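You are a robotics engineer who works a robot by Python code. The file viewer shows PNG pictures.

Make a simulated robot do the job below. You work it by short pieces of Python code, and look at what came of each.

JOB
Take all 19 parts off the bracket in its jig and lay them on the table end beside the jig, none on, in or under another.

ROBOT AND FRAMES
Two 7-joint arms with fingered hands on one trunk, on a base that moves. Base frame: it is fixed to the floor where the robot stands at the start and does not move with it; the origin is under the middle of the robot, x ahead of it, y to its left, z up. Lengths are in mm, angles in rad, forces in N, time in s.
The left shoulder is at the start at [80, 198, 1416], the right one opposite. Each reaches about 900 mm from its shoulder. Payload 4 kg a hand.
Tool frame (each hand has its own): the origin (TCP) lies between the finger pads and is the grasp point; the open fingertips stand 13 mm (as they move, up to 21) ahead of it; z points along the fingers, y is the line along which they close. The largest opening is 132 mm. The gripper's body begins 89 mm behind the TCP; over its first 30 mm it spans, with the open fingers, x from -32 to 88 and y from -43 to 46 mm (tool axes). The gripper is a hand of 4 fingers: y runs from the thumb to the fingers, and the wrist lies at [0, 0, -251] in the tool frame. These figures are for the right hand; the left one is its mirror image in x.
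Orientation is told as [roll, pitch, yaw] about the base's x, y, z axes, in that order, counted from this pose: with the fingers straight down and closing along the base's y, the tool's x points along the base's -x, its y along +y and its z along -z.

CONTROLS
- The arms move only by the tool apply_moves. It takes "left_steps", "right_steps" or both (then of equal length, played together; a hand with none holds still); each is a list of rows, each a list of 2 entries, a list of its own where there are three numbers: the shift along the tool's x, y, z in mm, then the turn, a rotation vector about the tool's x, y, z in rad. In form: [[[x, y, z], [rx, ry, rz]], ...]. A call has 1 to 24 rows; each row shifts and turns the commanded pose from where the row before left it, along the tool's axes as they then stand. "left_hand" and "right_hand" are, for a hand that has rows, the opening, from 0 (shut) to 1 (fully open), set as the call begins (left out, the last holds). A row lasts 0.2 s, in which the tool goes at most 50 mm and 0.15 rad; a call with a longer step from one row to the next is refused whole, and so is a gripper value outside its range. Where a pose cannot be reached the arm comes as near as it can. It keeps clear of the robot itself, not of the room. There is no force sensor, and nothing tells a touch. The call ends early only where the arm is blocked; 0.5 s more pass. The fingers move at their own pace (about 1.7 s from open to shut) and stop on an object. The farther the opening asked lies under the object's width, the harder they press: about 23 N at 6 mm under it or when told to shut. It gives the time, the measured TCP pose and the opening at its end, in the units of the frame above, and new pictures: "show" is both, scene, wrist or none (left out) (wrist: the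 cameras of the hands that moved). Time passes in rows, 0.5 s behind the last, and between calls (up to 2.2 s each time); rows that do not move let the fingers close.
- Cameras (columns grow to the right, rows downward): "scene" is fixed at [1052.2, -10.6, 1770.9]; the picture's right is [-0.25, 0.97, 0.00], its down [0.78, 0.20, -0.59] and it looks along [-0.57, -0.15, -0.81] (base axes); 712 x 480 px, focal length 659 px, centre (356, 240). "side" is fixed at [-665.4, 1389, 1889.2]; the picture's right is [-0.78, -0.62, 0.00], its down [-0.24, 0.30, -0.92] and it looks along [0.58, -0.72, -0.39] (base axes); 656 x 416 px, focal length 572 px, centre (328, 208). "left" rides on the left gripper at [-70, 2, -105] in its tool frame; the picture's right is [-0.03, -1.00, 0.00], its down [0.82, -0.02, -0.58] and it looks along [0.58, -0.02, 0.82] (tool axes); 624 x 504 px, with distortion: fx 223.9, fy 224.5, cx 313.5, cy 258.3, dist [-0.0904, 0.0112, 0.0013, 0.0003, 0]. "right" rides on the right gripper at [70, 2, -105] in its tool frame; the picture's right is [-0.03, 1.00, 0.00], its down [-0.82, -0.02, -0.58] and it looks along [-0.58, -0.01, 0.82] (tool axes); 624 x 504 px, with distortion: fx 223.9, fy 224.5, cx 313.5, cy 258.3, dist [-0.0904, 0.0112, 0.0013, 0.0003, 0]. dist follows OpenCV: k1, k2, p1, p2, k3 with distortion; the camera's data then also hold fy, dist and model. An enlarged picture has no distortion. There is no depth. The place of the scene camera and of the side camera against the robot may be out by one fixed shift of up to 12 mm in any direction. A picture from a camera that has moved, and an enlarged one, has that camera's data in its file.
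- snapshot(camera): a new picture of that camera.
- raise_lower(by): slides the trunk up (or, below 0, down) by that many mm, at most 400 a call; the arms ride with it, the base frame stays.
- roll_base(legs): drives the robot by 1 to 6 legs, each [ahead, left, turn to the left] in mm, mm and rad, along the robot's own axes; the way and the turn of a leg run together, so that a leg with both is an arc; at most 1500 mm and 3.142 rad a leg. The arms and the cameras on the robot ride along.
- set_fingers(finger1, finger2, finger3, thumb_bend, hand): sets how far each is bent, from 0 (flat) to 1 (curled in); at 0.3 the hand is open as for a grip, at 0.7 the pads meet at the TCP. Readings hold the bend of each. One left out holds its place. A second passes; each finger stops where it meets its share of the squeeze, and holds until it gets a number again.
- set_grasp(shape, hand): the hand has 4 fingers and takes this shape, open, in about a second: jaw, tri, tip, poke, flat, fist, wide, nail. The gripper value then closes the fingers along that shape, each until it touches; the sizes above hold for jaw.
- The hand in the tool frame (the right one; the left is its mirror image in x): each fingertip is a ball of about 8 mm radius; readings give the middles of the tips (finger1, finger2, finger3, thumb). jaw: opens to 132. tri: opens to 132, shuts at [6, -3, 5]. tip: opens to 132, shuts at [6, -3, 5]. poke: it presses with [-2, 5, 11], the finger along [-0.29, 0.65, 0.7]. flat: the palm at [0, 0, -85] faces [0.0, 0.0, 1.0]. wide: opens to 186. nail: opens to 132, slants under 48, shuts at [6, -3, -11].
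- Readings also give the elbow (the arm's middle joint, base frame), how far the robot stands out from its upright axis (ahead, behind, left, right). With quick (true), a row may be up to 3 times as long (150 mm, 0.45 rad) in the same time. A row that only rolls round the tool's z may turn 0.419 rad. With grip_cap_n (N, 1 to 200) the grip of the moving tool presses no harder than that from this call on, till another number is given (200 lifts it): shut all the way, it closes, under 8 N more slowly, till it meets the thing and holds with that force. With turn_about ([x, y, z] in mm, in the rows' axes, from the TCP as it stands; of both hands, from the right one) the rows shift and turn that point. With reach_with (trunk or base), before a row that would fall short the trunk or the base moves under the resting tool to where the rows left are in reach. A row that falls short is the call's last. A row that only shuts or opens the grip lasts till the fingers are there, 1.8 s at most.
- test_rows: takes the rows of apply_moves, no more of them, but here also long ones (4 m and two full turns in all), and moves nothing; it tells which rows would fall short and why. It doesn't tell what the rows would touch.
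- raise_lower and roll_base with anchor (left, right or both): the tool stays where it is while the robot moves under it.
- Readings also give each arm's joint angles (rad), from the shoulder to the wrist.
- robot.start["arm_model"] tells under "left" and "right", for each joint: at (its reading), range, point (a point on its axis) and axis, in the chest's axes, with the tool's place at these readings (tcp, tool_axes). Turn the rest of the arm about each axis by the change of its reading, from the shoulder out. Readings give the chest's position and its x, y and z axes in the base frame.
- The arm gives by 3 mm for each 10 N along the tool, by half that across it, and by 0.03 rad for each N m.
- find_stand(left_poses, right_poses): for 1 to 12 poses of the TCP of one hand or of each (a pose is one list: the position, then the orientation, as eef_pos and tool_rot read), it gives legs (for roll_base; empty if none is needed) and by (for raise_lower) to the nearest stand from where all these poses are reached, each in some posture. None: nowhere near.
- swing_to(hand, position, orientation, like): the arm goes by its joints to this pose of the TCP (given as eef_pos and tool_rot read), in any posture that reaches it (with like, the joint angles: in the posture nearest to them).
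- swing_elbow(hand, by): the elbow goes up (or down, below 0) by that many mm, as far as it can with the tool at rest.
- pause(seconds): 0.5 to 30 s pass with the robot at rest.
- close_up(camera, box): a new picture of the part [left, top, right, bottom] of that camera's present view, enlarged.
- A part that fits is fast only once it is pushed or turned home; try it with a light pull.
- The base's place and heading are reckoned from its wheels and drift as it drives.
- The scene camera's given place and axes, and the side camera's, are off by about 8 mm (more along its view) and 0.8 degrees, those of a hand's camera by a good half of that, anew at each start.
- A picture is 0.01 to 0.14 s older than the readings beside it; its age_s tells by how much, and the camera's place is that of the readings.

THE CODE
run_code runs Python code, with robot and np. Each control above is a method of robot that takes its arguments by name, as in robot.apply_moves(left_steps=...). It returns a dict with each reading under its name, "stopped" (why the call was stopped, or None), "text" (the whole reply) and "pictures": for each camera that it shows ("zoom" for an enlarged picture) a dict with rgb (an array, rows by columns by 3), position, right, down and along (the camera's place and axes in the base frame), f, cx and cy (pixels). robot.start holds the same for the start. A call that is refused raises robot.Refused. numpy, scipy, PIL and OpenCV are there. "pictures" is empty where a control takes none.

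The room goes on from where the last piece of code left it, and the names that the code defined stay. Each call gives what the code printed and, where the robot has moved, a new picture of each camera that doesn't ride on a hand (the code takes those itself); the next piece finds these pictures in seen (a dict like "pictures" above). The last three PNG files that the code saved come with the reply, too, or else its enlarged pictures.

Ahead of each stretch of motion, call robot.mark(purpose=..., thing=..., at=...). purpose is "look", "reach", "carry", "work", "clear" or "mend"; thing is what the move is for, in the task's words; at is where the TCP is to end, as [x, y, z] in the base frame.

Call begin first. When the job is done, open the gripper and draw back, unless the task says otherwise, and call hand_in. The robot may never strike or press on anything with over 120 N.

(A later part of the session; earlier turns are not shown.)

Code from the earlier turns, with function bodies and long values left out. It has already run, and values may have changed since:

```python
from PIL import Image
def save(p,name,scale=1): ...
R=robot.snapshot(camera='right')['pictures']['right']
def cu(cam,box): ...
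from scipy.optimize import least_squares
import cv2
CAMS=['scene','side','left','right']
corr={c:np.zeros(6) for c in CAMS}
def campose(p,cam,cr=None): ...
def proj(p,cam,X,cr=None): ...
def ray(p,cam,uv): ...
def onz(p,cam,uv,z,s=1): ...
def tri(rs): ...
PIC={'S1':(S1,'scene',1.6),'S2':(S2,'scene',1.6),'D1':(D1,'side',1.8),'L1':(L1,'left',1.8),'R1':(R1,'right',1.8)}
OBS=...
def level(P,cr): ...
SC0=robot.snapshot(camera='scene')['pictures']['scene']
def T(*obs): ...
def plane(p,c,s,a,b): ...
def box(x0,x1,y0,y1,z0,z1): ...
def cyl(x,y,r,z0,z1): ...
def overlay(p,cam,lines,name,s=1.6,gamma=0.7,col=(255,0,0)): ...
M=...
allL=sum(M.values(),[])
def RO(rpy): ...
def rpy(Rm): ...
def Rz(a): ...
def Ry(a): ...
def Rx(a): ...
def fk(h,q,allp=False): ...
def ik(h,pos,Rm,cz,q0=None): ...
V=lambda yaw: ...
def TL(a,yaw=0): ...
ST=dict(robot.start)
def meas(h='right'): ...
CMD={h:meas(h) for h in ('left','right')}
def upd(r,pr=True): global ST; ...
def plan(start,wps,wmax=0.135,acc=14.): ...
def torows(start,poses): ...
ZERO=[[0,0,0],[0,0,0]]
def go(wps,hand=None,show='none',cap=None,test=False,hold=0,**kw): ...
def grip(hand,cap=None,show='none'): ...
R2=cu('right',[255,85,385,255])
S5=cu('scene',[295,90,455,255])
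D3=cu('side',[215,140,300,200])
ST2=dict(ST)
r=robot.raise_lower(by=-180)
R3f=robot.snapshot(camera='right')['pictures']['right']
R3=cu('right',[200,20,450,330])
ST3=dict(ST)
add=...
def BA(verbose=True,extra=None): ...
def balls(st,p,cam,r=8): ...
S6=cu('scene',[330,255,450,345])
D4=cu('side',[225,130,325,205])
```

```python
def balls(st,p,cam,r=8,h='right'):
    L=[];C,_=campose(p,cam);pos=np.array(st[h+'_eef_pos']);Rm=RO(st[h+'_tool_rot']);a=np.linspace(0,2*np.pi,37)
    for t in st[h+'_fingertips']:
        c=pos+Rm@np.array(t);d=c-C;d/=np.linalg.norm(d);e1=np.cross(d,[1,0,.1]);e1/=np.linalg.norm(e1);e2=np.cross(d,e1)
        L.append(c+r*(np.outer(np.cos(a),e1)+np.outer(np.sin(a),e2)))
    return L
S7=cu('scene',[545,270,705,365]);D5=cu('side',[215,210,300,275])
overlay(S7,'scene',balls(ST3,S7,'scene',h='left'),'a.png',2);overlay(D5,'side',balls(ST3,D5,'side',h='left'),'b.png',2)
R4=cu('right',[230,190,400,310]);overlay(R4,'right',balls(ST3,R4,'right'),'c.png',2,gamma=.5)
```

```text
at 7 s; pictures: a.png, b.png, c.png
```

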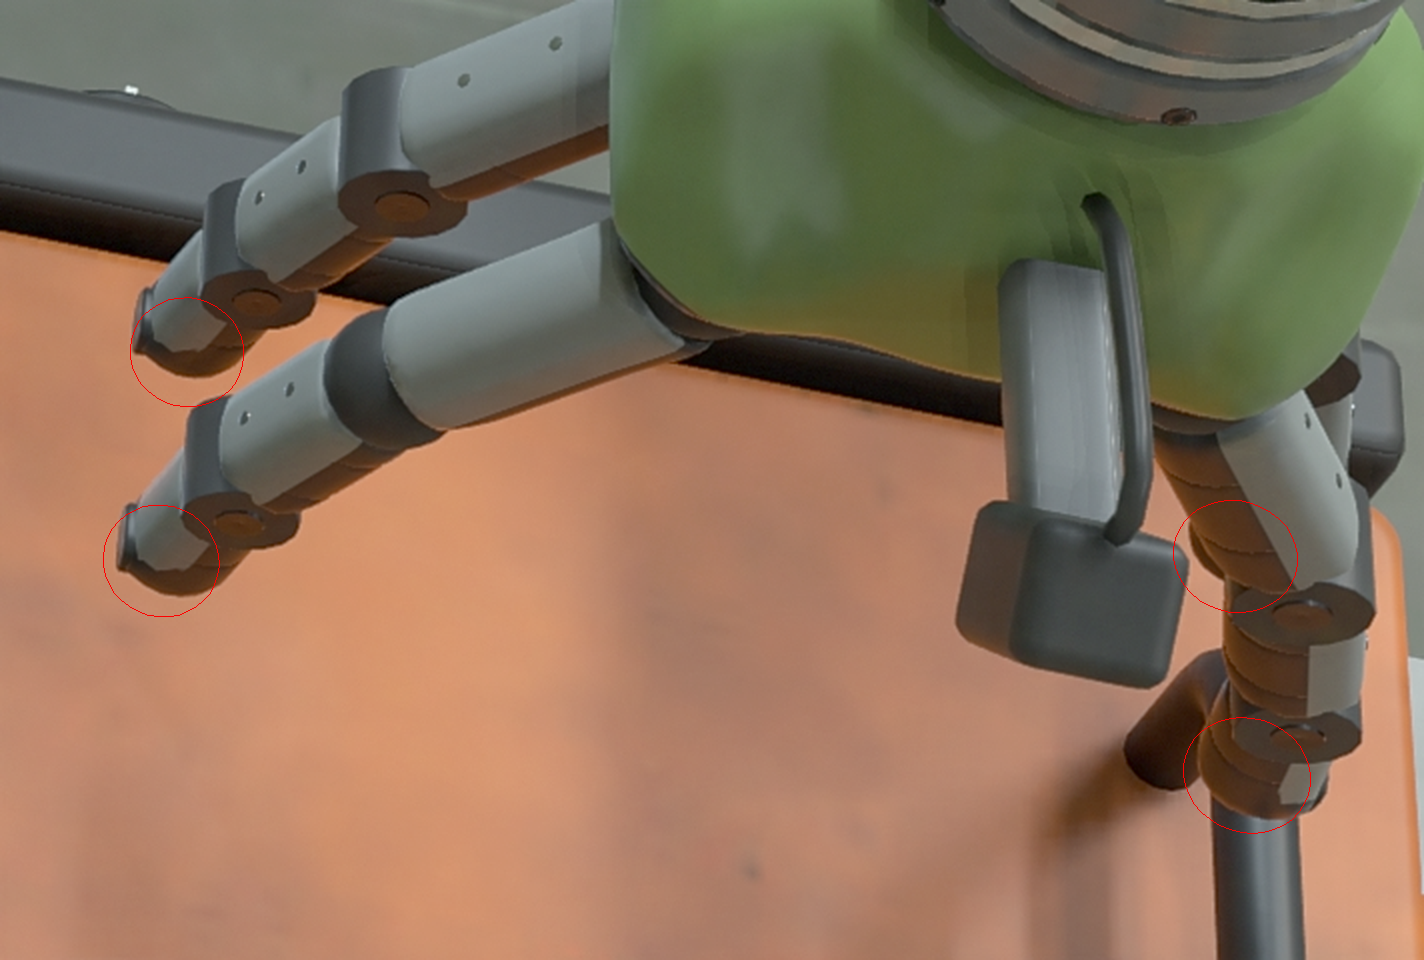

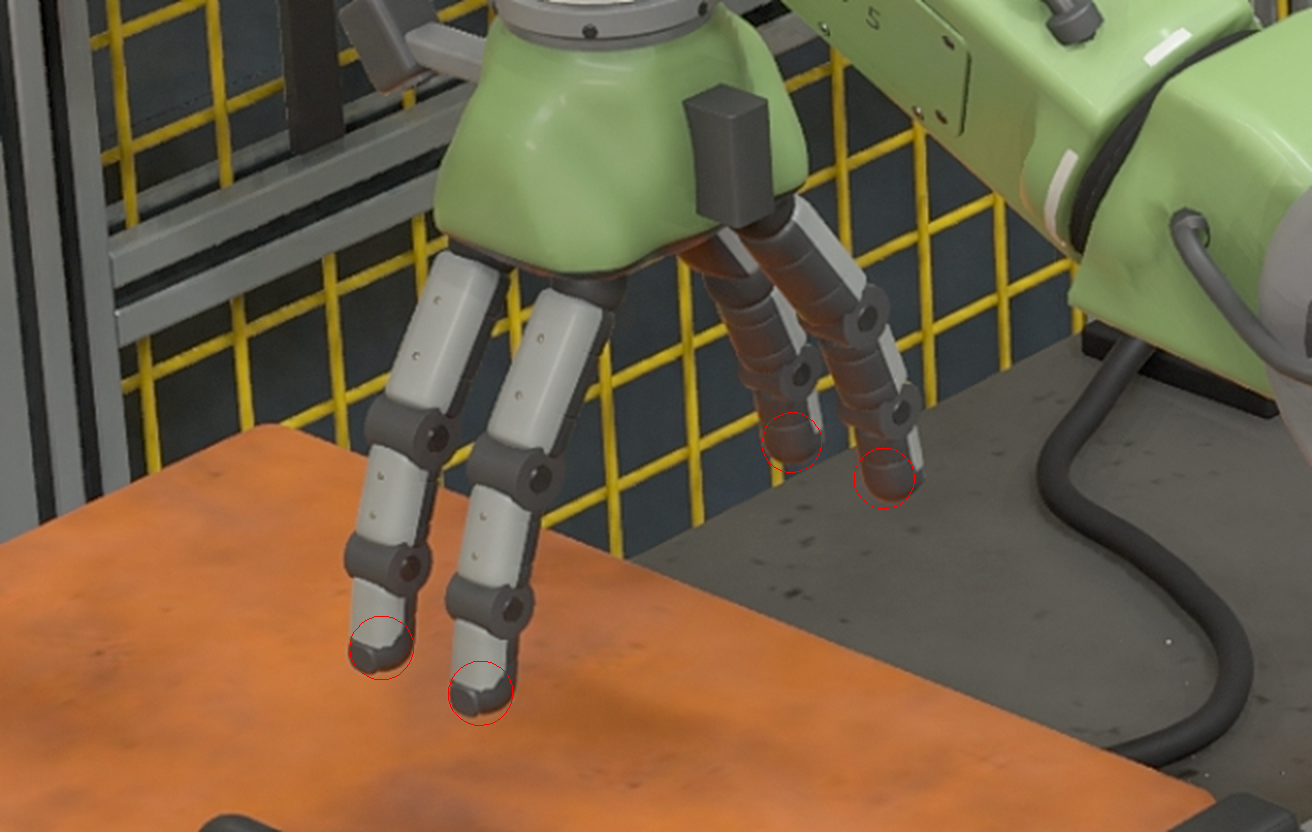

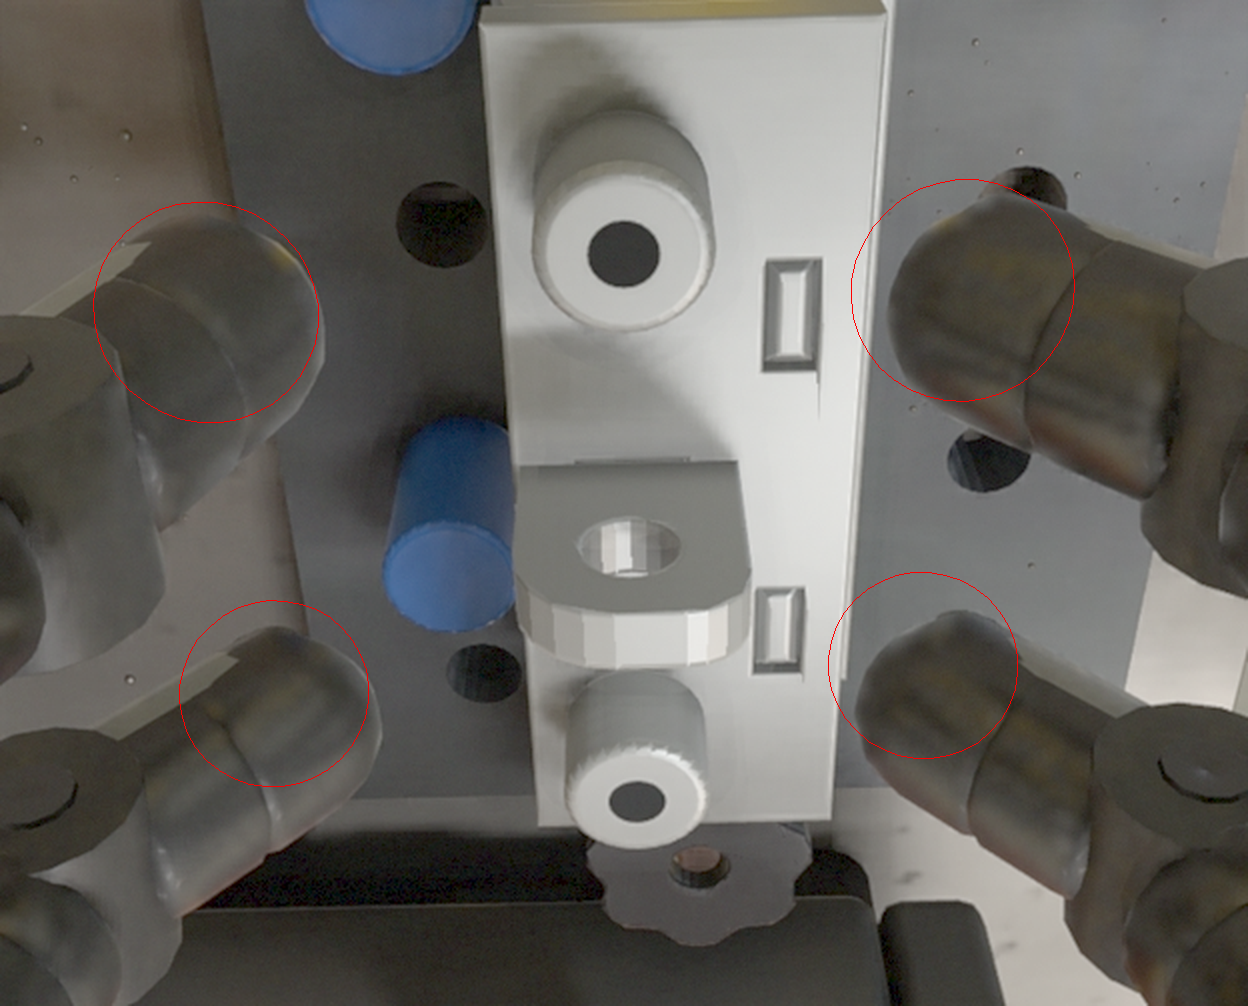

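```python
def tipsW(st,h='right'): return np.array(st[h+'_eef_pos'])+np.array(st[h+'_fingertips'])@RO(st[h+'_tool_rot']).T
KN=[]
def addkn(p,cam,s,X,pred_near,off):
    uv=(proj(p,cam,X)+.5)*s-.5;i=np.argmin(np.linalg.norm(uv-pred_near,axis=1));KN.append((p,cam,X[i],(uv[i]+off+.5)/s-.5))
XL=tipsW(ST3,'left');XR=tipsW(ST3)
for a,o in [((187,352),(5,-25)),((161,561),(17,-20)),((1247,775),(13,-14))]:addkn(S7,'scene',2,XL,a,o)
for a,o in [((381,648),(1,-6)),((481,693),(1,-7)),((792,442),(2,-3)),((885,478),(3,-6))]:addkn(D5,'side',2,XL,a,o)
for a,o in [((207,312),(10,18)),((963,290),(35,22)),((275,693),(12,28)),((923,665),(28,36))]:addkn(R4,'right',2,XR,a,o)
addkn(S6,'scene',1.8,XR,(692,213),(3,-22))
def ext(P,cr):
    r=list(level(P,cr))
    for p,c,X,uv in KN: r+=list((proj(p,c,X,cr[c])[0]-uv)*np.linalg.norm(X-p['position'])/p['f']/1.2)
    return r
P=BA(extra=ext)
print([ (c,((proj(p,c,X)[0]-uv)*np.linalg.norm(X-p['position'])/p['f']).round(1).tolist()) for p,c,X,uv in KN])
```

```text
scene [-1.5 -9.6 -4.2] [-5.6 -5.6 16.2]
side [  3.8 -10.5  -3.7] [-1.3 -1.6  5.4]
left [1.7 2.4 2.2] [-2.  -0.4  1.9]
right [-0.8 -4.5  4.4] [-3.6  1.2  4.4]
sd of first point [0.5 0.5 0.8]
{'TPfr': [505.2, -131.2, 856.3], 'TPbr': [548.8, -131.5, 857.0], 'TPfl': [505.1, -11.6, 857.0], 'TPbl': [548.9, -11.6, 856.7], 'bossR': [533.9, -111.4, 873.3], 'bossL': [534.1, -31.5, 873.0], 'studR': [523.0, -176.4, 821.0], 'studL': [523.2, 33.4, 820.4], 'H1': [465.2, -171.6, 771.0], 'H2': [465.3, -121.6, 770.9], 'H3': [465.6, -71.4, 771.0], 'H4': [465.5, -21.5, 770.9], 'H5': [465.6, 28.5, 771.0], 'B1': [565.2, -171.8, 770.9], 'B3': [565.5, -71.6, 771.0], 'B5': [565.5, 28.4, 771.0], 'Jfr': [430.5, -206.1, 770.8], 'Jfl': [431.0, 63.2, 770.8], 'Jbr': [599.7, -206.3, 770.8], 'Jfl0': [430.9, 63.5, 751.5], 'Jfr0':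 [430.3, -206.1, 751.4], 'pinR': [565.4, -121.6, 805.7], 'pinL': [565.4, -21.6, 805.6], 'BPbl': [552.4, 16.1, 789.4], 'BPbr': [552.6, -159.0, 790.6], 'BPfr': [492.9, -158.7, 791.1], 'BPfl': [493.2, 15.7, 791.2], 'stR_f': [509.5, -136.8, 802.0], 'stL_f': [510.2, -6.4, 801.5], 'stL_b': [536.0, -6.6, 800.6], 'stR_b': [535.6, -136.6, 801.5]}
res TPbl D1 [-1.4 -0.1]
res TPfr R1 [ 1.2 -0.4]
res Jfr R1 [0.6 0.8]
res stR_f R1 [0.1 1.4]
[('scene', [0.6, 1.1]), ('scene', [-1.1, 0.3]), ('scene', [-0.3, -0.8]), ('side', [0.4, -0.1]), ('side', [0.3, 0.1]), ('side', [-0.1, -1.0]), ('side', [-0.4, -0.2]), ('right', [-0.2, 0.5]), ('right', [-1.0, 0.1]), ('right', [-0.3, -0.1]), ('right', [-0.8, -0.9]), ('scene', [0.4, 1.1])]
at 7 s; pictures: none, as the robot has not moved
```

```python
sh=np.array([-1.9,-1.2,-2.4]);M={k:[l+sh for l in v] for k,v in M.items()};TZ=751.0;YC=-71.5
M['lug']=box(519.5,548.5,YC-4,YC+4,856.7,887.5)
allL=sum(M.values(),[])
CMD['right']=(meas()[0],CMD['right'][1])
robot.mark(purpose='reach',thing='right boss',at=[534,-129.5,872])
go([([534,-129.5,900],V(90),25,12),([534,-129.5,872],None,12)])
def look(name='a.png',box=[190,130,440,340],lines=None,s=1.8,g=.7,tips=True):
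    p=cu('right',box);overlay(p,'right',(lines or [])+(balls(ST,p,'right') if tips else []),name,s,g);return p
p=look(lines=M['bossR']+M['top'])
```

```text
5 rows t 8.9 stop None pos [ 533.7 -129.5  871.9] err [-0.3  0.  -0.1] rot err mrad [-2.  -1.   1.2] w 40.2 chest z 1255.3
at 9 s; pictures: scene, side, a.png
```

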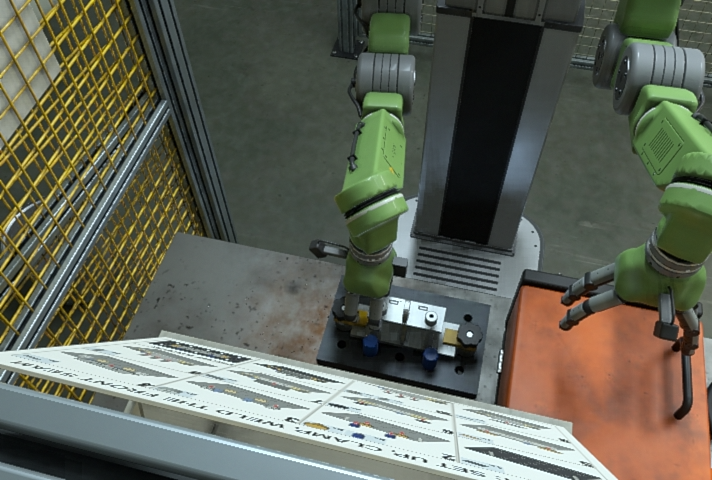

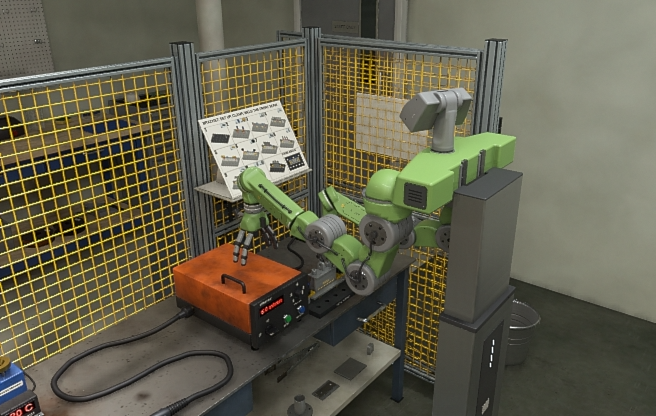

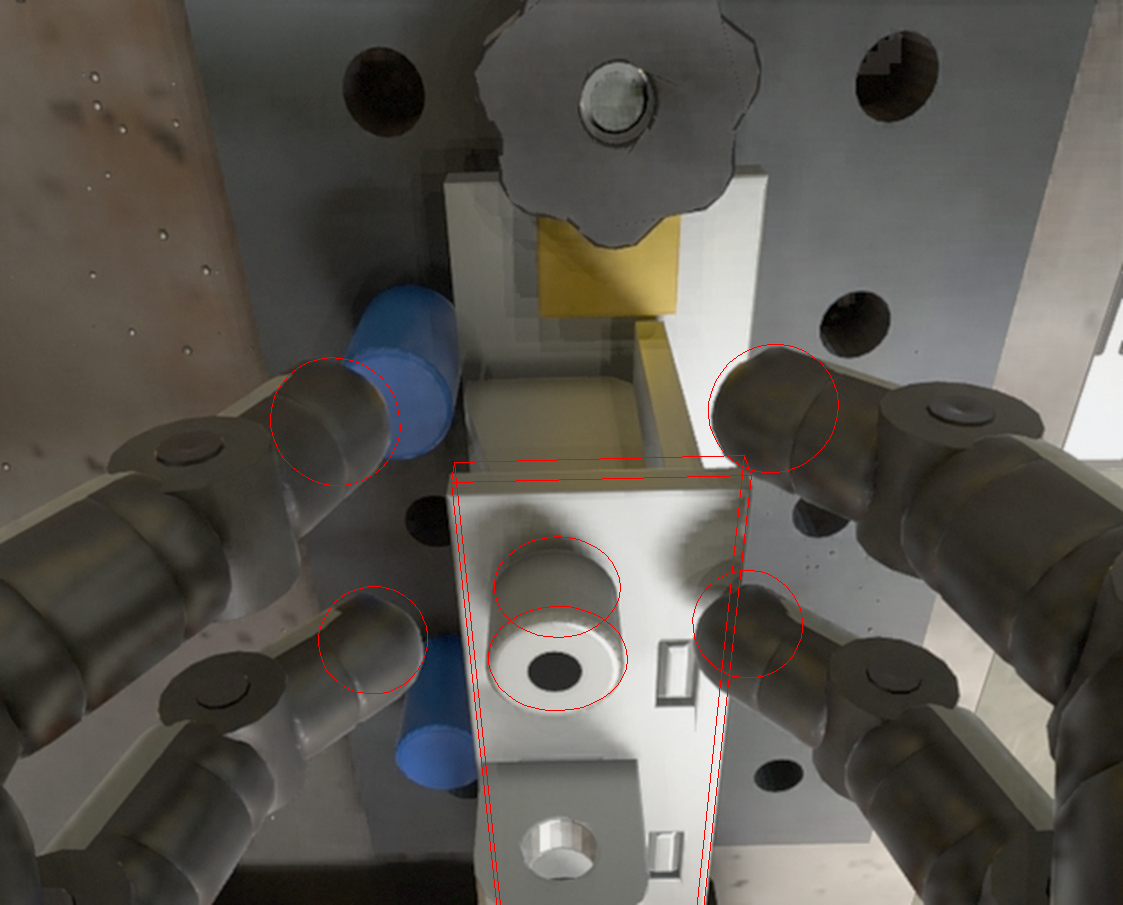

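```python
PIC['R5']=(p,'right',1.8)
for n,uv in {'B1':(384,91),'H1':(897,76),'H2':(855,324),'studR':(615,97),'bossR':(555,671),'BPbr':(445,183),'BPfr':(768,175),'TPbr':(449,494),'TPfr':(753,488),'stR_b':(540,317),'stR_f':(677,314),'H4':(779,775)}.items():OBS[n]['R5']=uv
grip(0.09)
robot.mark(purpose='work',thing='pull the right boss out of the top plate',at=[534,-129.5,892])
go([([534,-129.5,892],None,5)])
print(ST['right_fingertips'])
p=look(lines=M['bossR']+M['top'])
save(cu('side',[295,235,355,300]),'b.png',1.6)
```

```text
t 12.0 stop None pos [ 533.6 -129.4  871.8] err [-0.4  0.1 -0.2] rot err mrad [-2.  -1.   1.2] w 15.7 chest z 1255.3
tips [[17.4, 4.0, 0.4], [-18.1, 14.9, 3.9], [-18.1, -15.2, 3.9], [18.0, -8.1, 1.2]] bend [0.73, 0.66, 0.66, 0.67]
4 rows t 13.3 stop None pos [ 533.6 -129.2  890.6] err [-0.4  0.3 -1.4] rot err mrad [-2.  -1.   1.2] w 15.6 chest z 1255.3
[[17.4, 4.0, 0.4], [-18.1, 14.9, 3.9], [-18.1, -15.2, 3.9], [18.2, -8.1, 2.4]]
at 13 s; pictures: scene, side, a.png, b.png
```

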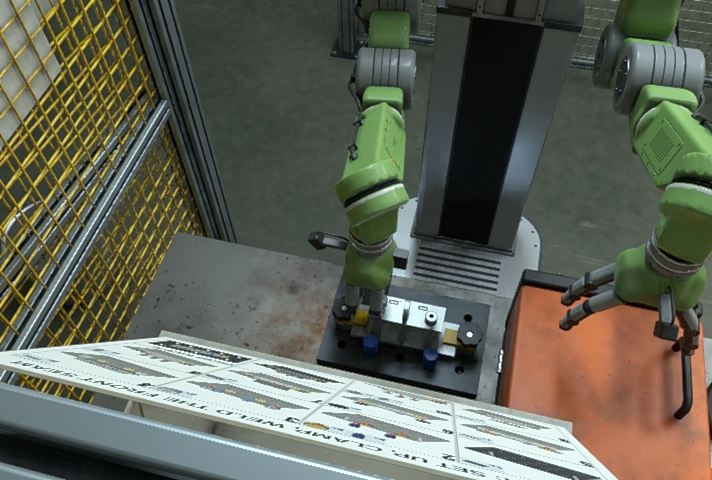

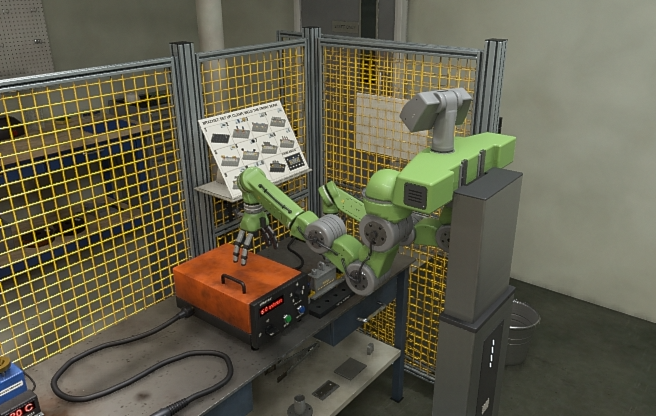

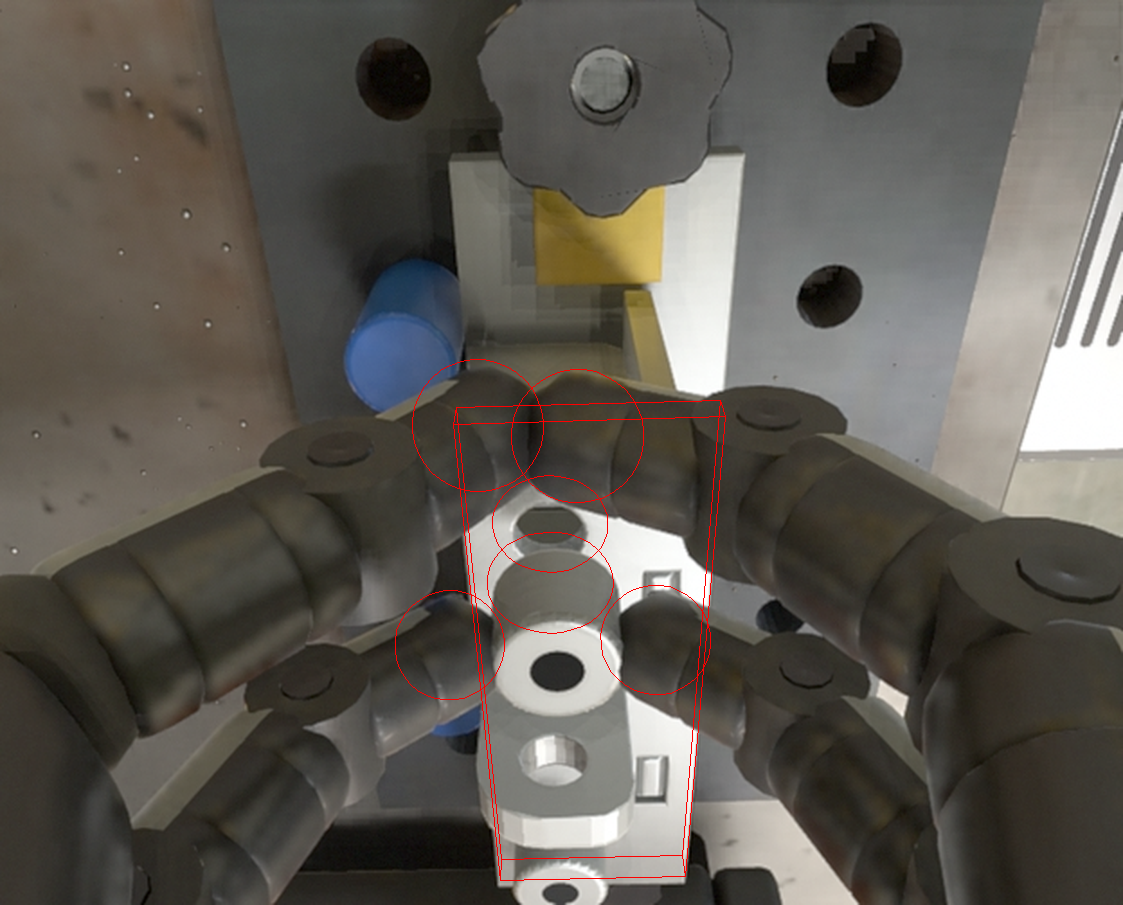

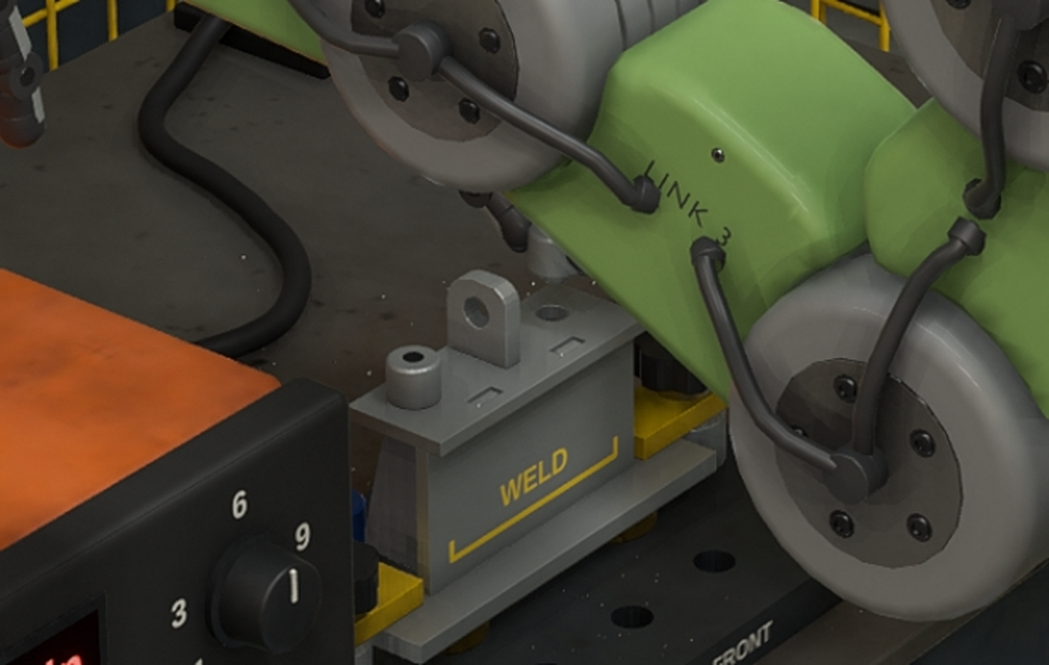

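```python
D6=cu('side',[315,248,340,268]);print(D6['f'])
dz=meas()[0][2]-871.8
overlay(D6,'side',cyl(533.9,-111.3,10,856.7+dz,873.2+dz)+cyl(533.9,-111.3,5.5,851.7+dz,851.7+dz),'a.png',2,gamma=.6)
im=Image.open('a.png');save(D6,'b.png',2)
b=Image.open('b.png').crop((500,250,850,600)).resize((1050,1050),Image.BICUBIC);a=im.crop((500,250,850,600)).resize((1050,1050),Image.BICUBIC)
o=Image.new('RGB',(2100,1050));o.paste(a,(0,0));o.paste(b,(1050,0));o.resize((1400,700)).save('a.png')
import os;os.remove('b.png')
P=BA(extra=ext)
```

```text
9143.6
scene [-1.6 -9.2 -3.4] [-5.  -5.3 16.4]
side [ 1.6 -7.6  0.1] [ 0.1 -0.7  5.6]
left [1.9 2.6 2.1] [-1.9 -0.9  2.3]
right [-0.8 -4.4  4.8] [-3.4  2.6  4.5]
sd of first point [0.5 0.5 0.8]
{'TPfr': [505.2, -130.9, 857.2], 'TPbr': [548.8, -131.2, 857.7], 'TPfl': [505.2, -11.5, 857.6], 'TPbl': [548.9, -11.5, 857.3], 'bossR': [534.0, -111.2, 873.9], 'bossL': [534.2, -31.4, 873.7], 'studR': [523.0, -176.2, 821.6], 'studL': [523.3, 33.5, 821.3], 'H1': [465.4, -171.3, 771.9], 'H2': [465.5, -121.4, 771.9], 'H3': [465.8, -71.2, 772.0], 'H4': [466.0, -21.0, 772.1], 'H5': [465.9, 28.6, 771.9], 'B1': [565.2, -171.4, 771.9], 'B3': [565.4, -71.4, 771.9], 'B5': [565.5, 28.4, 771.9], 'Jfr': [430.8, -205.7, 771.8], 'Jfl': [431.2, 63.2, 771.7], 'Jbr': [599.6, -205.8, 771.8], 'Jfl0': [431.2, 63.6, 752.5], 'Jfr0': [430.6, -205.6, 752.4], 'pinR': [565.3, -121.4, 806.5], 'pinL': [565.4, -21.5, 806.4], 'BPbl': [552.4, 16.1, 790.3], 'BPbr': [552.6, -158.6, 791.6], 'BPfr': [493.0, -158.4, 792.0], 'BPfl': [493.4, 15.8, 792.1], 'stR_f': [509.6, -136.5, 802.8], 'stL_f': [510.4, -6.3, 802.4], 'stL_b': [536.1, -6.5, 801.4], 'stR_b': [535.6, -136.3, 802.3]}
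res TPbl D1 [-1.3 -0.1]
res TPfr R1 [ 1.4 -0.4]
res Jfr R1 [0.6 0.8]
res stR_f R1 [0.1 1.5]
res H4 R5 [  5.3 -35.3]
at 13 s; pictures: a.png
```

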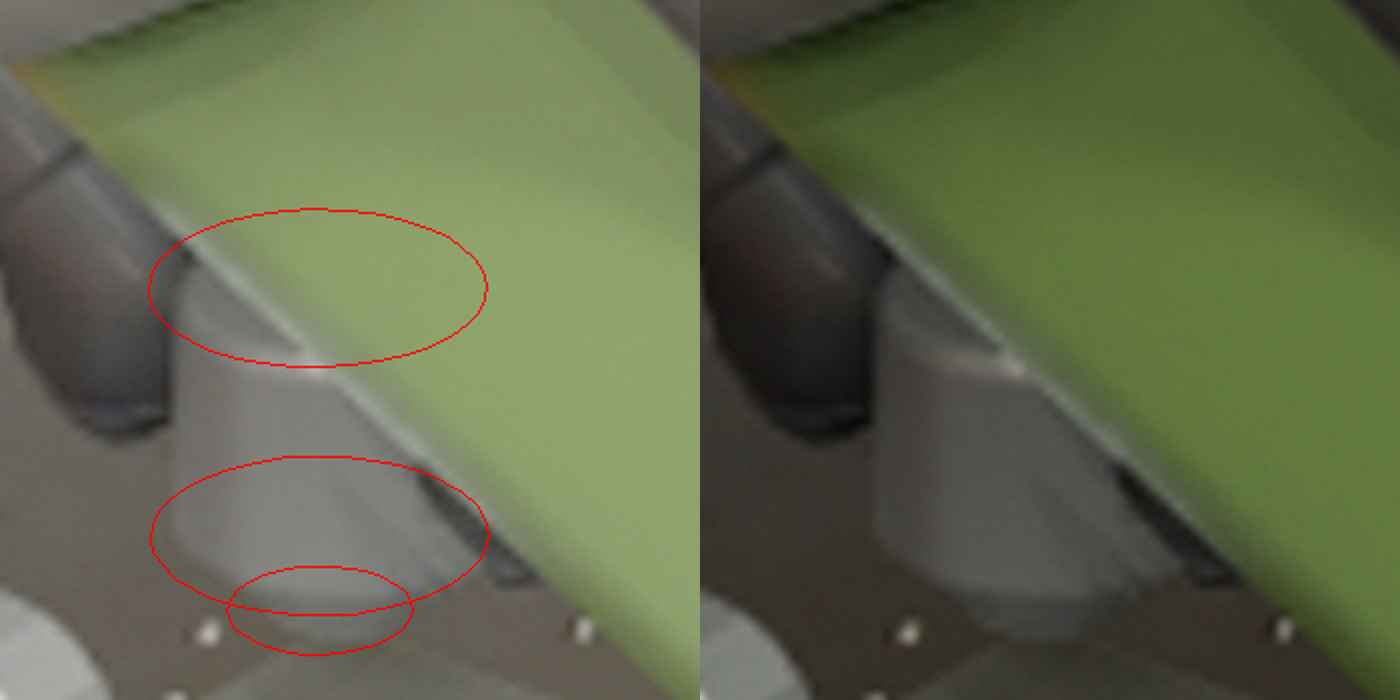

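```python
OBS['H5']['R5']=OBS['H4'].pop('R5');P=BA(extra=ext,verbose=False);print(P['H1'],P['bossL'],P['Jfr0'])
def warp(p,cam,Xg):
    uv=proj(p,cam,Xg.reshape(-1,3)).reshape(Xg.shape[:2]+(2,)).astype(np.float32)
    return cv2.remap(np.asarray(p['rgb']),uv[...,0],uv[...,1],cv2.INTER_LINEAR)
def yel(a): a=a.astype(float);return np.clip((a[...,0]+a[...,1])/2-a[...,2]*1.3,0,80)
xs,zs=np.meshgrid(np.arange(250,520,1.5),np.arange(560,880,1.5))
sc=[]
for y0 in range(-640,-555,3):
    G=np.dstack([xs,np.full_like(xs,y0),zs]);a=yel(warp(SC0,'scene',G));b=yel(warp(R,'right',G))
    sc.append((y0,round(float(np.corrcoef(a.ravel(),b.ravel())[0,1]),2)))
print(sc)
y0=max(sc,key=lambda t:t[1])[0]
xs,zs=np.meshgrid(np.arange(100,800,1.),np.arange(1300,500,-1.));G=np.dstack([xs,np.full_like(xs,y0),zs])
Image.fromarray(np.hstack([warp(SC0,'scene',G),warp(R,'right',G)])).save('a.png')
```

```text
scene [-1.6 -9.6 -3.4] [-5.6 -5.3 16.1]
side [ 3.7 -9.4 -1.5] [-0.9 -1.7  5.6]
left [1.7 2.4 2.3] [-2.2 -0.6  1.9]
right [-0.7 -4.6  4.9] [-3.6  1.7  4.6]
sd of first point [0.5 0.5 0.8]
[ 465.4 -171.2  771.4] [534.2 -31.3 873.3] [ 430.5 -205.7  751.9]
[(-640, 0.1), (-637, 0.06), (-634, -0.01), (-631, -0.05), (-628, -0.01), (-625, 0.08), (-622, 0.19), (-619, 0.24), (-616, 0.23), (-613, 0.28), (-610, 0.36), (-607, 0.32), (-604, 0.17), (-601, 0.05), (-598, -0.01), (-595, -0.03), (-592, -0.04), (-589, -0.1), (-586, -0.13), (-583, -0.08), (-580, -0.03), (-577, -0.0), (-574, 0.03), (-571, 0.09), (-568, 0.14), (-565, 0.15), (-562, 0.16), (-559, 0.18), (-556, 0.18)]
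at 13 s; pictures: a.png
```

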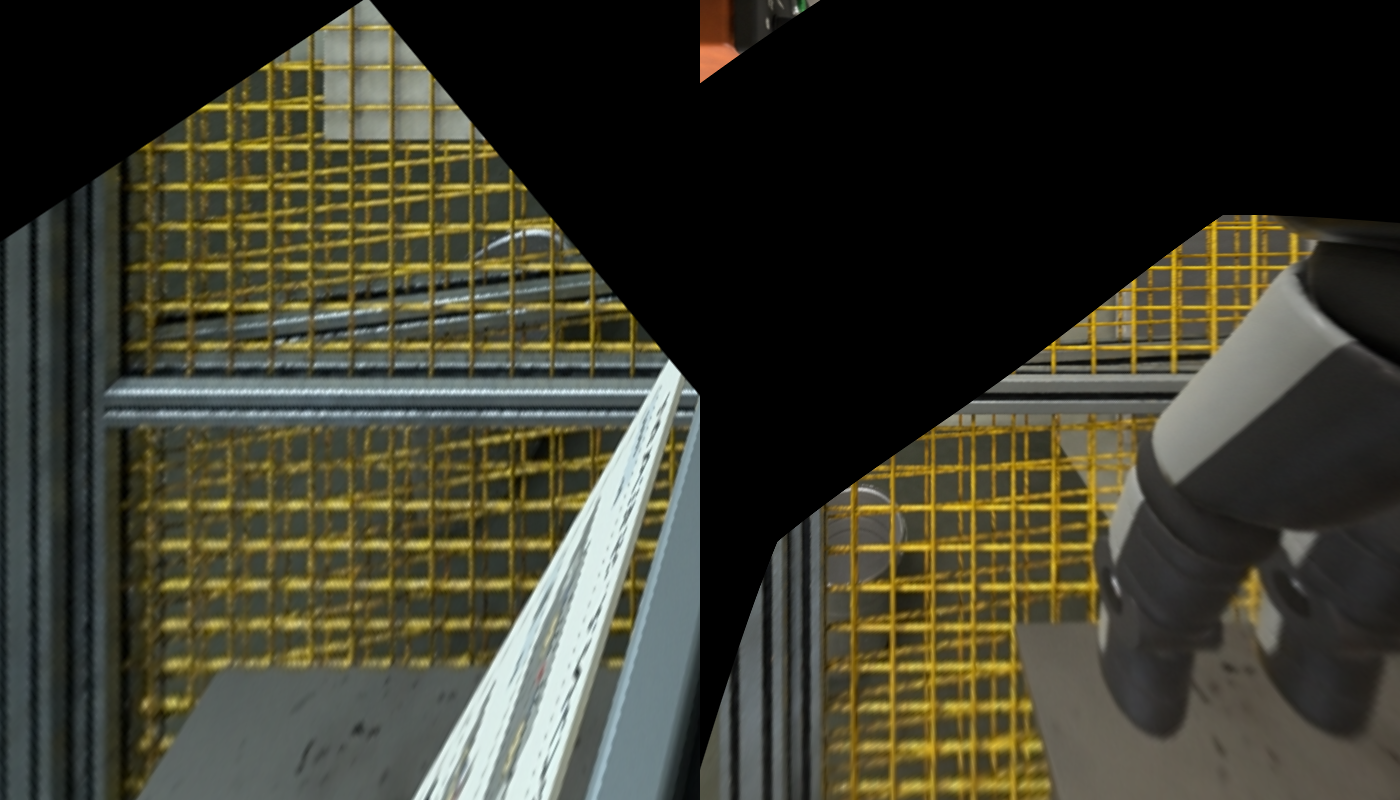

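```python
TZ=751.6
def tcp_for(xy,Rm,px,z): 
    p=np.array([xy[0],xy[1],0.])-Rm@np.array([px,0,0.]);p[2]=z;return p
Rp=V(20);tp=tcp_for((555,-508),Rp,-18,770.9);print(tp)
robot.mark(purpose='carry',thing='right boss to the table end',at=tp.tolist())
go([([535,-230,897],V(72),45,60),(tp+[0,0,48],Rp,48,35),(tp+[0,0,8],None,25),(tp,None,6)])
print(ST['right_fingertips'])
p=look(lines=cyl(555,-508,10,TZ+5,TZ+21.5))
S=cu('scene',[130,240,230,320]);overlay(S,'scene',cyl(555,-508,10,TZ+5,TZ+21.5),'b.png',1.4)
```

```text
[ 538.1 -514.2  770.9]
14 rows t 17.0 stop None pos [ 538.5 -514.9  770.9] err [ 0.4 -0.7  0. ] rot err mrad [-2.4 -5.1 -1.1] w 16.2 chest z 1256.2
[[18.2, 2.9, -1.0], [-18.1, 14.9, 3.9], [-18.1, -15.2, 3.9], [18.4, -8.7, 2.0]]
at 17 s; pictures: scene, side, a.png, b.png
```

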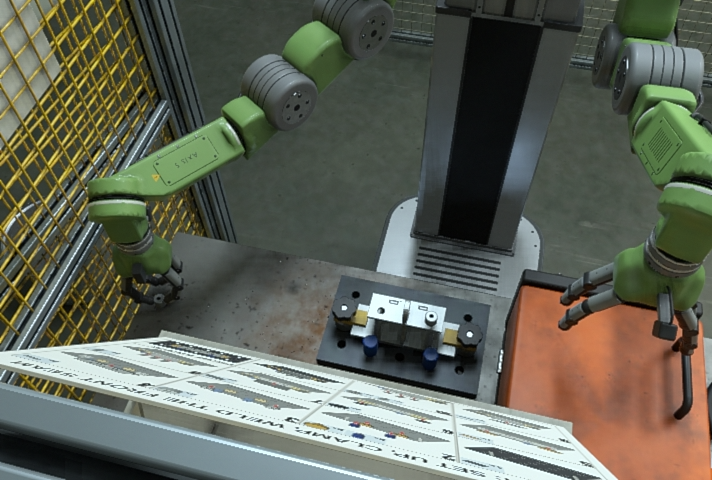

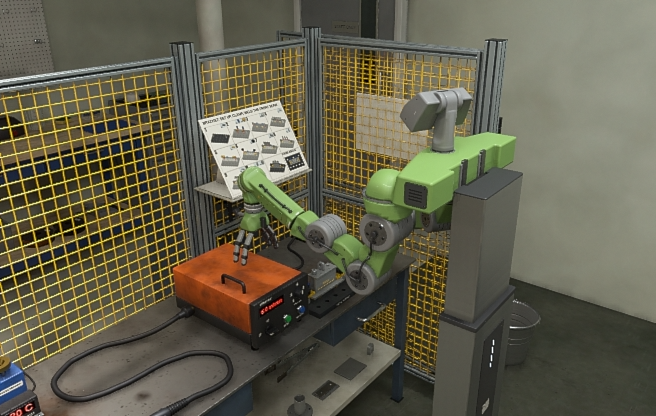

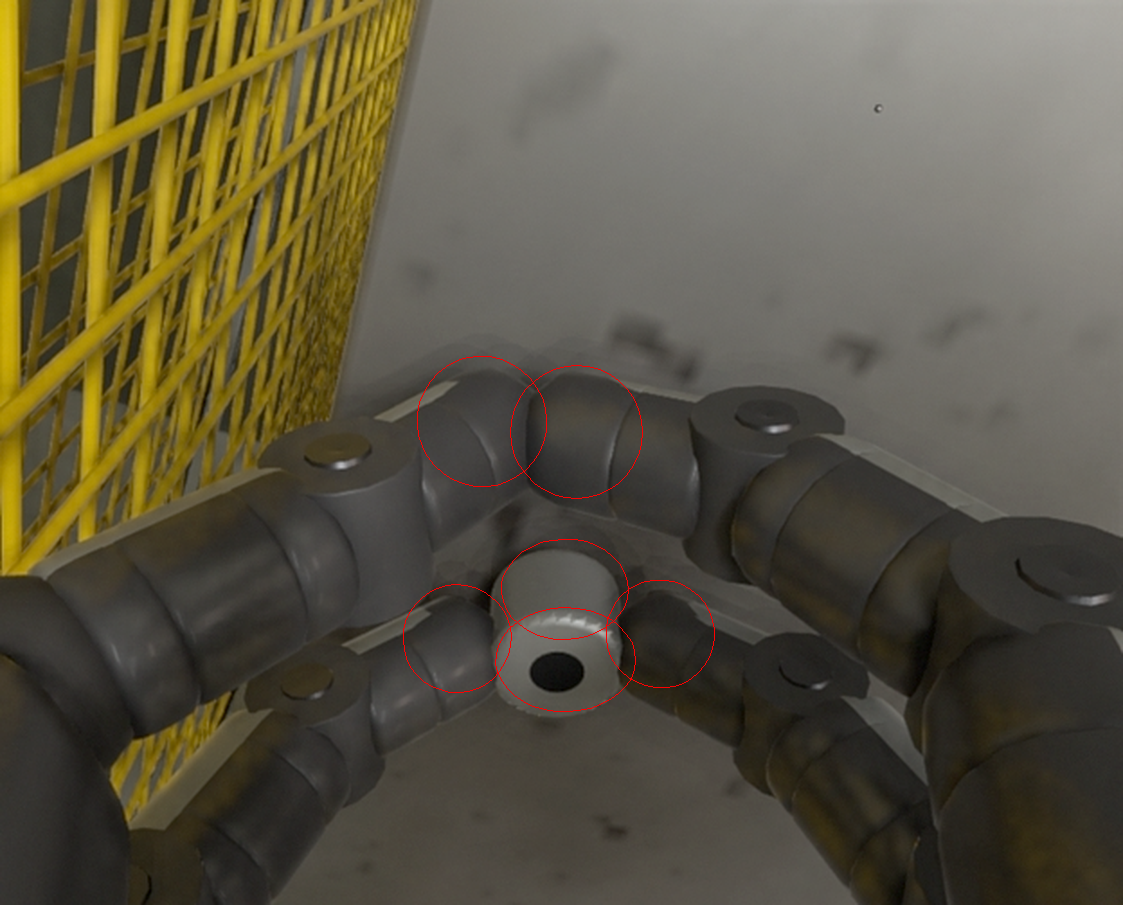

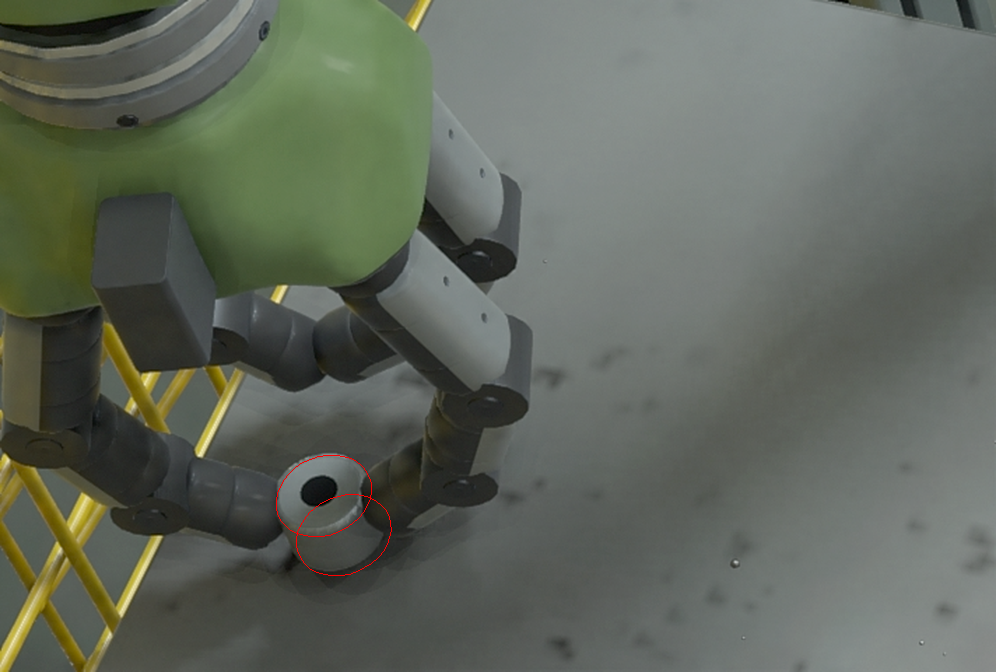

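```python
def toolpt(p,cam,uv,s,xplane,st=None):
    st=st or ST;C,d=ray(p,cam,(np.array(uv)+.5)/s-.5);pos=np.array(st['right_eef_pos']);Rm=RO(st['right_tool_rot'])
    Ct=Rm.T@(C-pos);dt=Rm.T@d;return Ct+dt*(xplane-Ct[0])/dt[0]
for xp in (9,10,11):
    print('half width',xp)
    print(' scene f2 mid,dist',toolpt(S,'scene',(488,407),1.4,-18-xp),toolpt(S,'scene',(462,488),1.4,-18-xp),'f3',toolpt(S,'scene',(45,447),1.4,-18-xp),toolpt(S,'scene',(150,516),1.4,-18-xp))
    print(' hand f2 dist',toolpt(p,'right',(803,668),1.8,-18+xp),'f3',toolpt(p,'right',(306,680),1.8,-18+xp),'f1 dist,mid',toolpt(p,'right',(767,413),1.8,18+xp),toolpt(p,'right',(1065,570),1.8,18+xp),'th',toolpt(p,'right',(338,450),1.8,18+xp))
    print(' open40 f1 dist,mid',toolpt(R3,'right',(868,686),2,18+xp,ST3),toolpt(R3,'right',(1066,820),2,18+xp,ST3))
print('disc edge',toolpt(p,'right',(845,415),1.8,27),toolpt(p,'right',(692,410),1.8,27),toolpt(p,'right',(950,560),1.8,28))
for yp in (-10,0,10):
    C,d=ray(S5,'scene',np.array((1044,360))/2);pos=np.array(ST2['right_eef_pos']);Rm=RO(ST2['right_tool_rot']);out=[]
    for uv in [(1044,360),(1028,466),(1050,310),(318,255),(392,336)]:
        C,d=ray(S5,'scene',np.array(uv)/2);Ct=Rm.T@(C-pos);dt=Rm.T@d;out.append(Ct+dt*(yp-Ct[1])/dt[1])
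    print('side box / camera',yp,out)
```

```text
half width 9
 scene f2 mid,dist [-27.   45.1 -44.3] [-27.   33.  -14.4] f3 [-27.  -43.9 -45.2] [-27.  -31.1 -15.2]
 hand f2 dist [ -9.   30.9 -14.2] f3 [ -9.  -32.1 -14.3] f1 dist,mid [ 27.   22.4 -14.6] [ 27.   40.2 -42.8] th [ 27.  -21.  -20.2]
 open40 f1 dist,mid [ 27.   43.5 -12. ] [ 27.   52.5 -44.8]
half width 10
 scene f2 mid,dist [-28.   45.5 -45.8] [-28.   33.4 -16. ] f3 [-28.  -43.4 -46.7] [-28.  -30.5 -16.8]
 hand f2 dist [ -8.   30.5 -15.2] f3 [ -8.  -31.7 -15.4] f1 dist,mid [ 28.   21.9 -16.6] [ 28.   39.3 -44.1] th [ 28.  -20.5 -22.1]
 open40 f1 dist,mid [ 28.   42.5 -14. ] [ 28.   51.4 -46.1]
half width 11
 scene f2 mid,dist [-29.   45.9 -47.4] [-29.   33.9 -17.6] f3 [-29.  -42.9 -48.2] [-29.  -30.  -18.4]
 hand f2 dist [ -7.   30.1 -16.3] f3 [ -7.  -31.3 -16.5] f1 dist,mid [ 29.   21.4 -18.6] [ 29.   38.4 -45.4] th [ 29.  -20.  -23.9]
 open40 f1 dist,mid [ 29.   41.6 -16. ] [ 29.   50.2 -47.3]
disc edge [ 27.   30.2 -15.5] [ 27.   14.8 -13.5] [ 28.   31.1 -42.5]
side box / camera -10 [array([ -55.4,  -10. , -139.4]), array([ -54.7,  -10. , -109.6]), array([ -55.4,  -10. , -152.7]), array([  86.5,  -10. , -134.6]), array([  72.7,  -10. , -115.4])]
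side box / camera 0 [array([ -54.5,    0. , -128.8]), array([-53.9,   0. , -98.4]), array([ -54.5,    0. , -142.4]), array([  90.2,    0. , -124. ]), array([  76.2,    0. , -104.3])]
side box / camera 10 [array([ -53.7,   10. , -118.3]), array([-53. ,  10. , -87.3]), array([ -53.7,   10. , -132.2]), array([  93.9,   10. , -113.3]), array([ 79.6,  10. , -93.3])]
at 17 s; pictures: none, as the robot has not moved
```

```python
def go(wps,hand=None,show='none',cap=None,test=False,pre=0,hold=0,**kw):
    poses=[CMD['right']]*pre+plan(CMD['right'],wps,**kw)
    poses=poses+[poses[-1]]*hold
    rows=torows(CMD['right'],poses)
    for i in range(pre):rows[i]=ZERO
    if test: print(len(rows),'rows',robot.test_rows(right_steps=rows[:24])['text']);return
    while rows:
        k=len(rows) if len(rows)<=24 else min(24,len(rows)-3)
        a=dict(right_steps=rows[:k],show=show)
        if hand is not None:a['right_hand']=float(hand)
        if cap is not None:a['grip_cap_n']=cap
        r=robot.apply_moves(**a);CMD['right']=poses[k-1];rows=rows[k:];poses=poses[k:];print(k,'rows',end=' ');upd(r)
        if r['stopped']: print(r['text']);CMD['right']=meas();raise RuntimeError('stopped')
    return r
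def C(): return CMD['right'][0].copy()
robot.mark(purpose='clear',thing='right boss, standing on the table',at=(C()+[0,0,30]).tolist())
grip(0.25)
robot.mark(purpose='reach',thing='lug',at=[552,-71.4,887])
go([(C()+[0,0,50],None,22,25),([548,-220,922],V(5),48,70),([552,-71.4,922],V(0),45)])
p=look(lines=M['lug']+M['bossL'])
S=cu('scene',[130,240,230,320]);overlay(S,'scene',cyl(555,-508,10,TZ+5,TZ+21.5),'b.png',1.2)
```

```text
t 18.1 stop None pos [ 538.5 -514.9  771.1] err [ 0.4 -0.7  0.2] rot err mrad [-2.4 -5.1 -1.1] w 32.2 chest z 1256.2
tips [[18.3, 24.1, 5.7], [-18.0, 24.8, 6.2], [-17.4, -24.5, 5.9], [16.9, -24.3, 4.1]] bend [0.61, 0.59, 0.6, 0.6]
14 rows t 22.1 stop None pos [551.3 -70.4 922.5] err [-0.7  1.   0.5] rot err mrad [-4.  1.  4.] w 32.2 chest z 1274.5
at 22 s; pictures: scene, side, a.png, b.png
```

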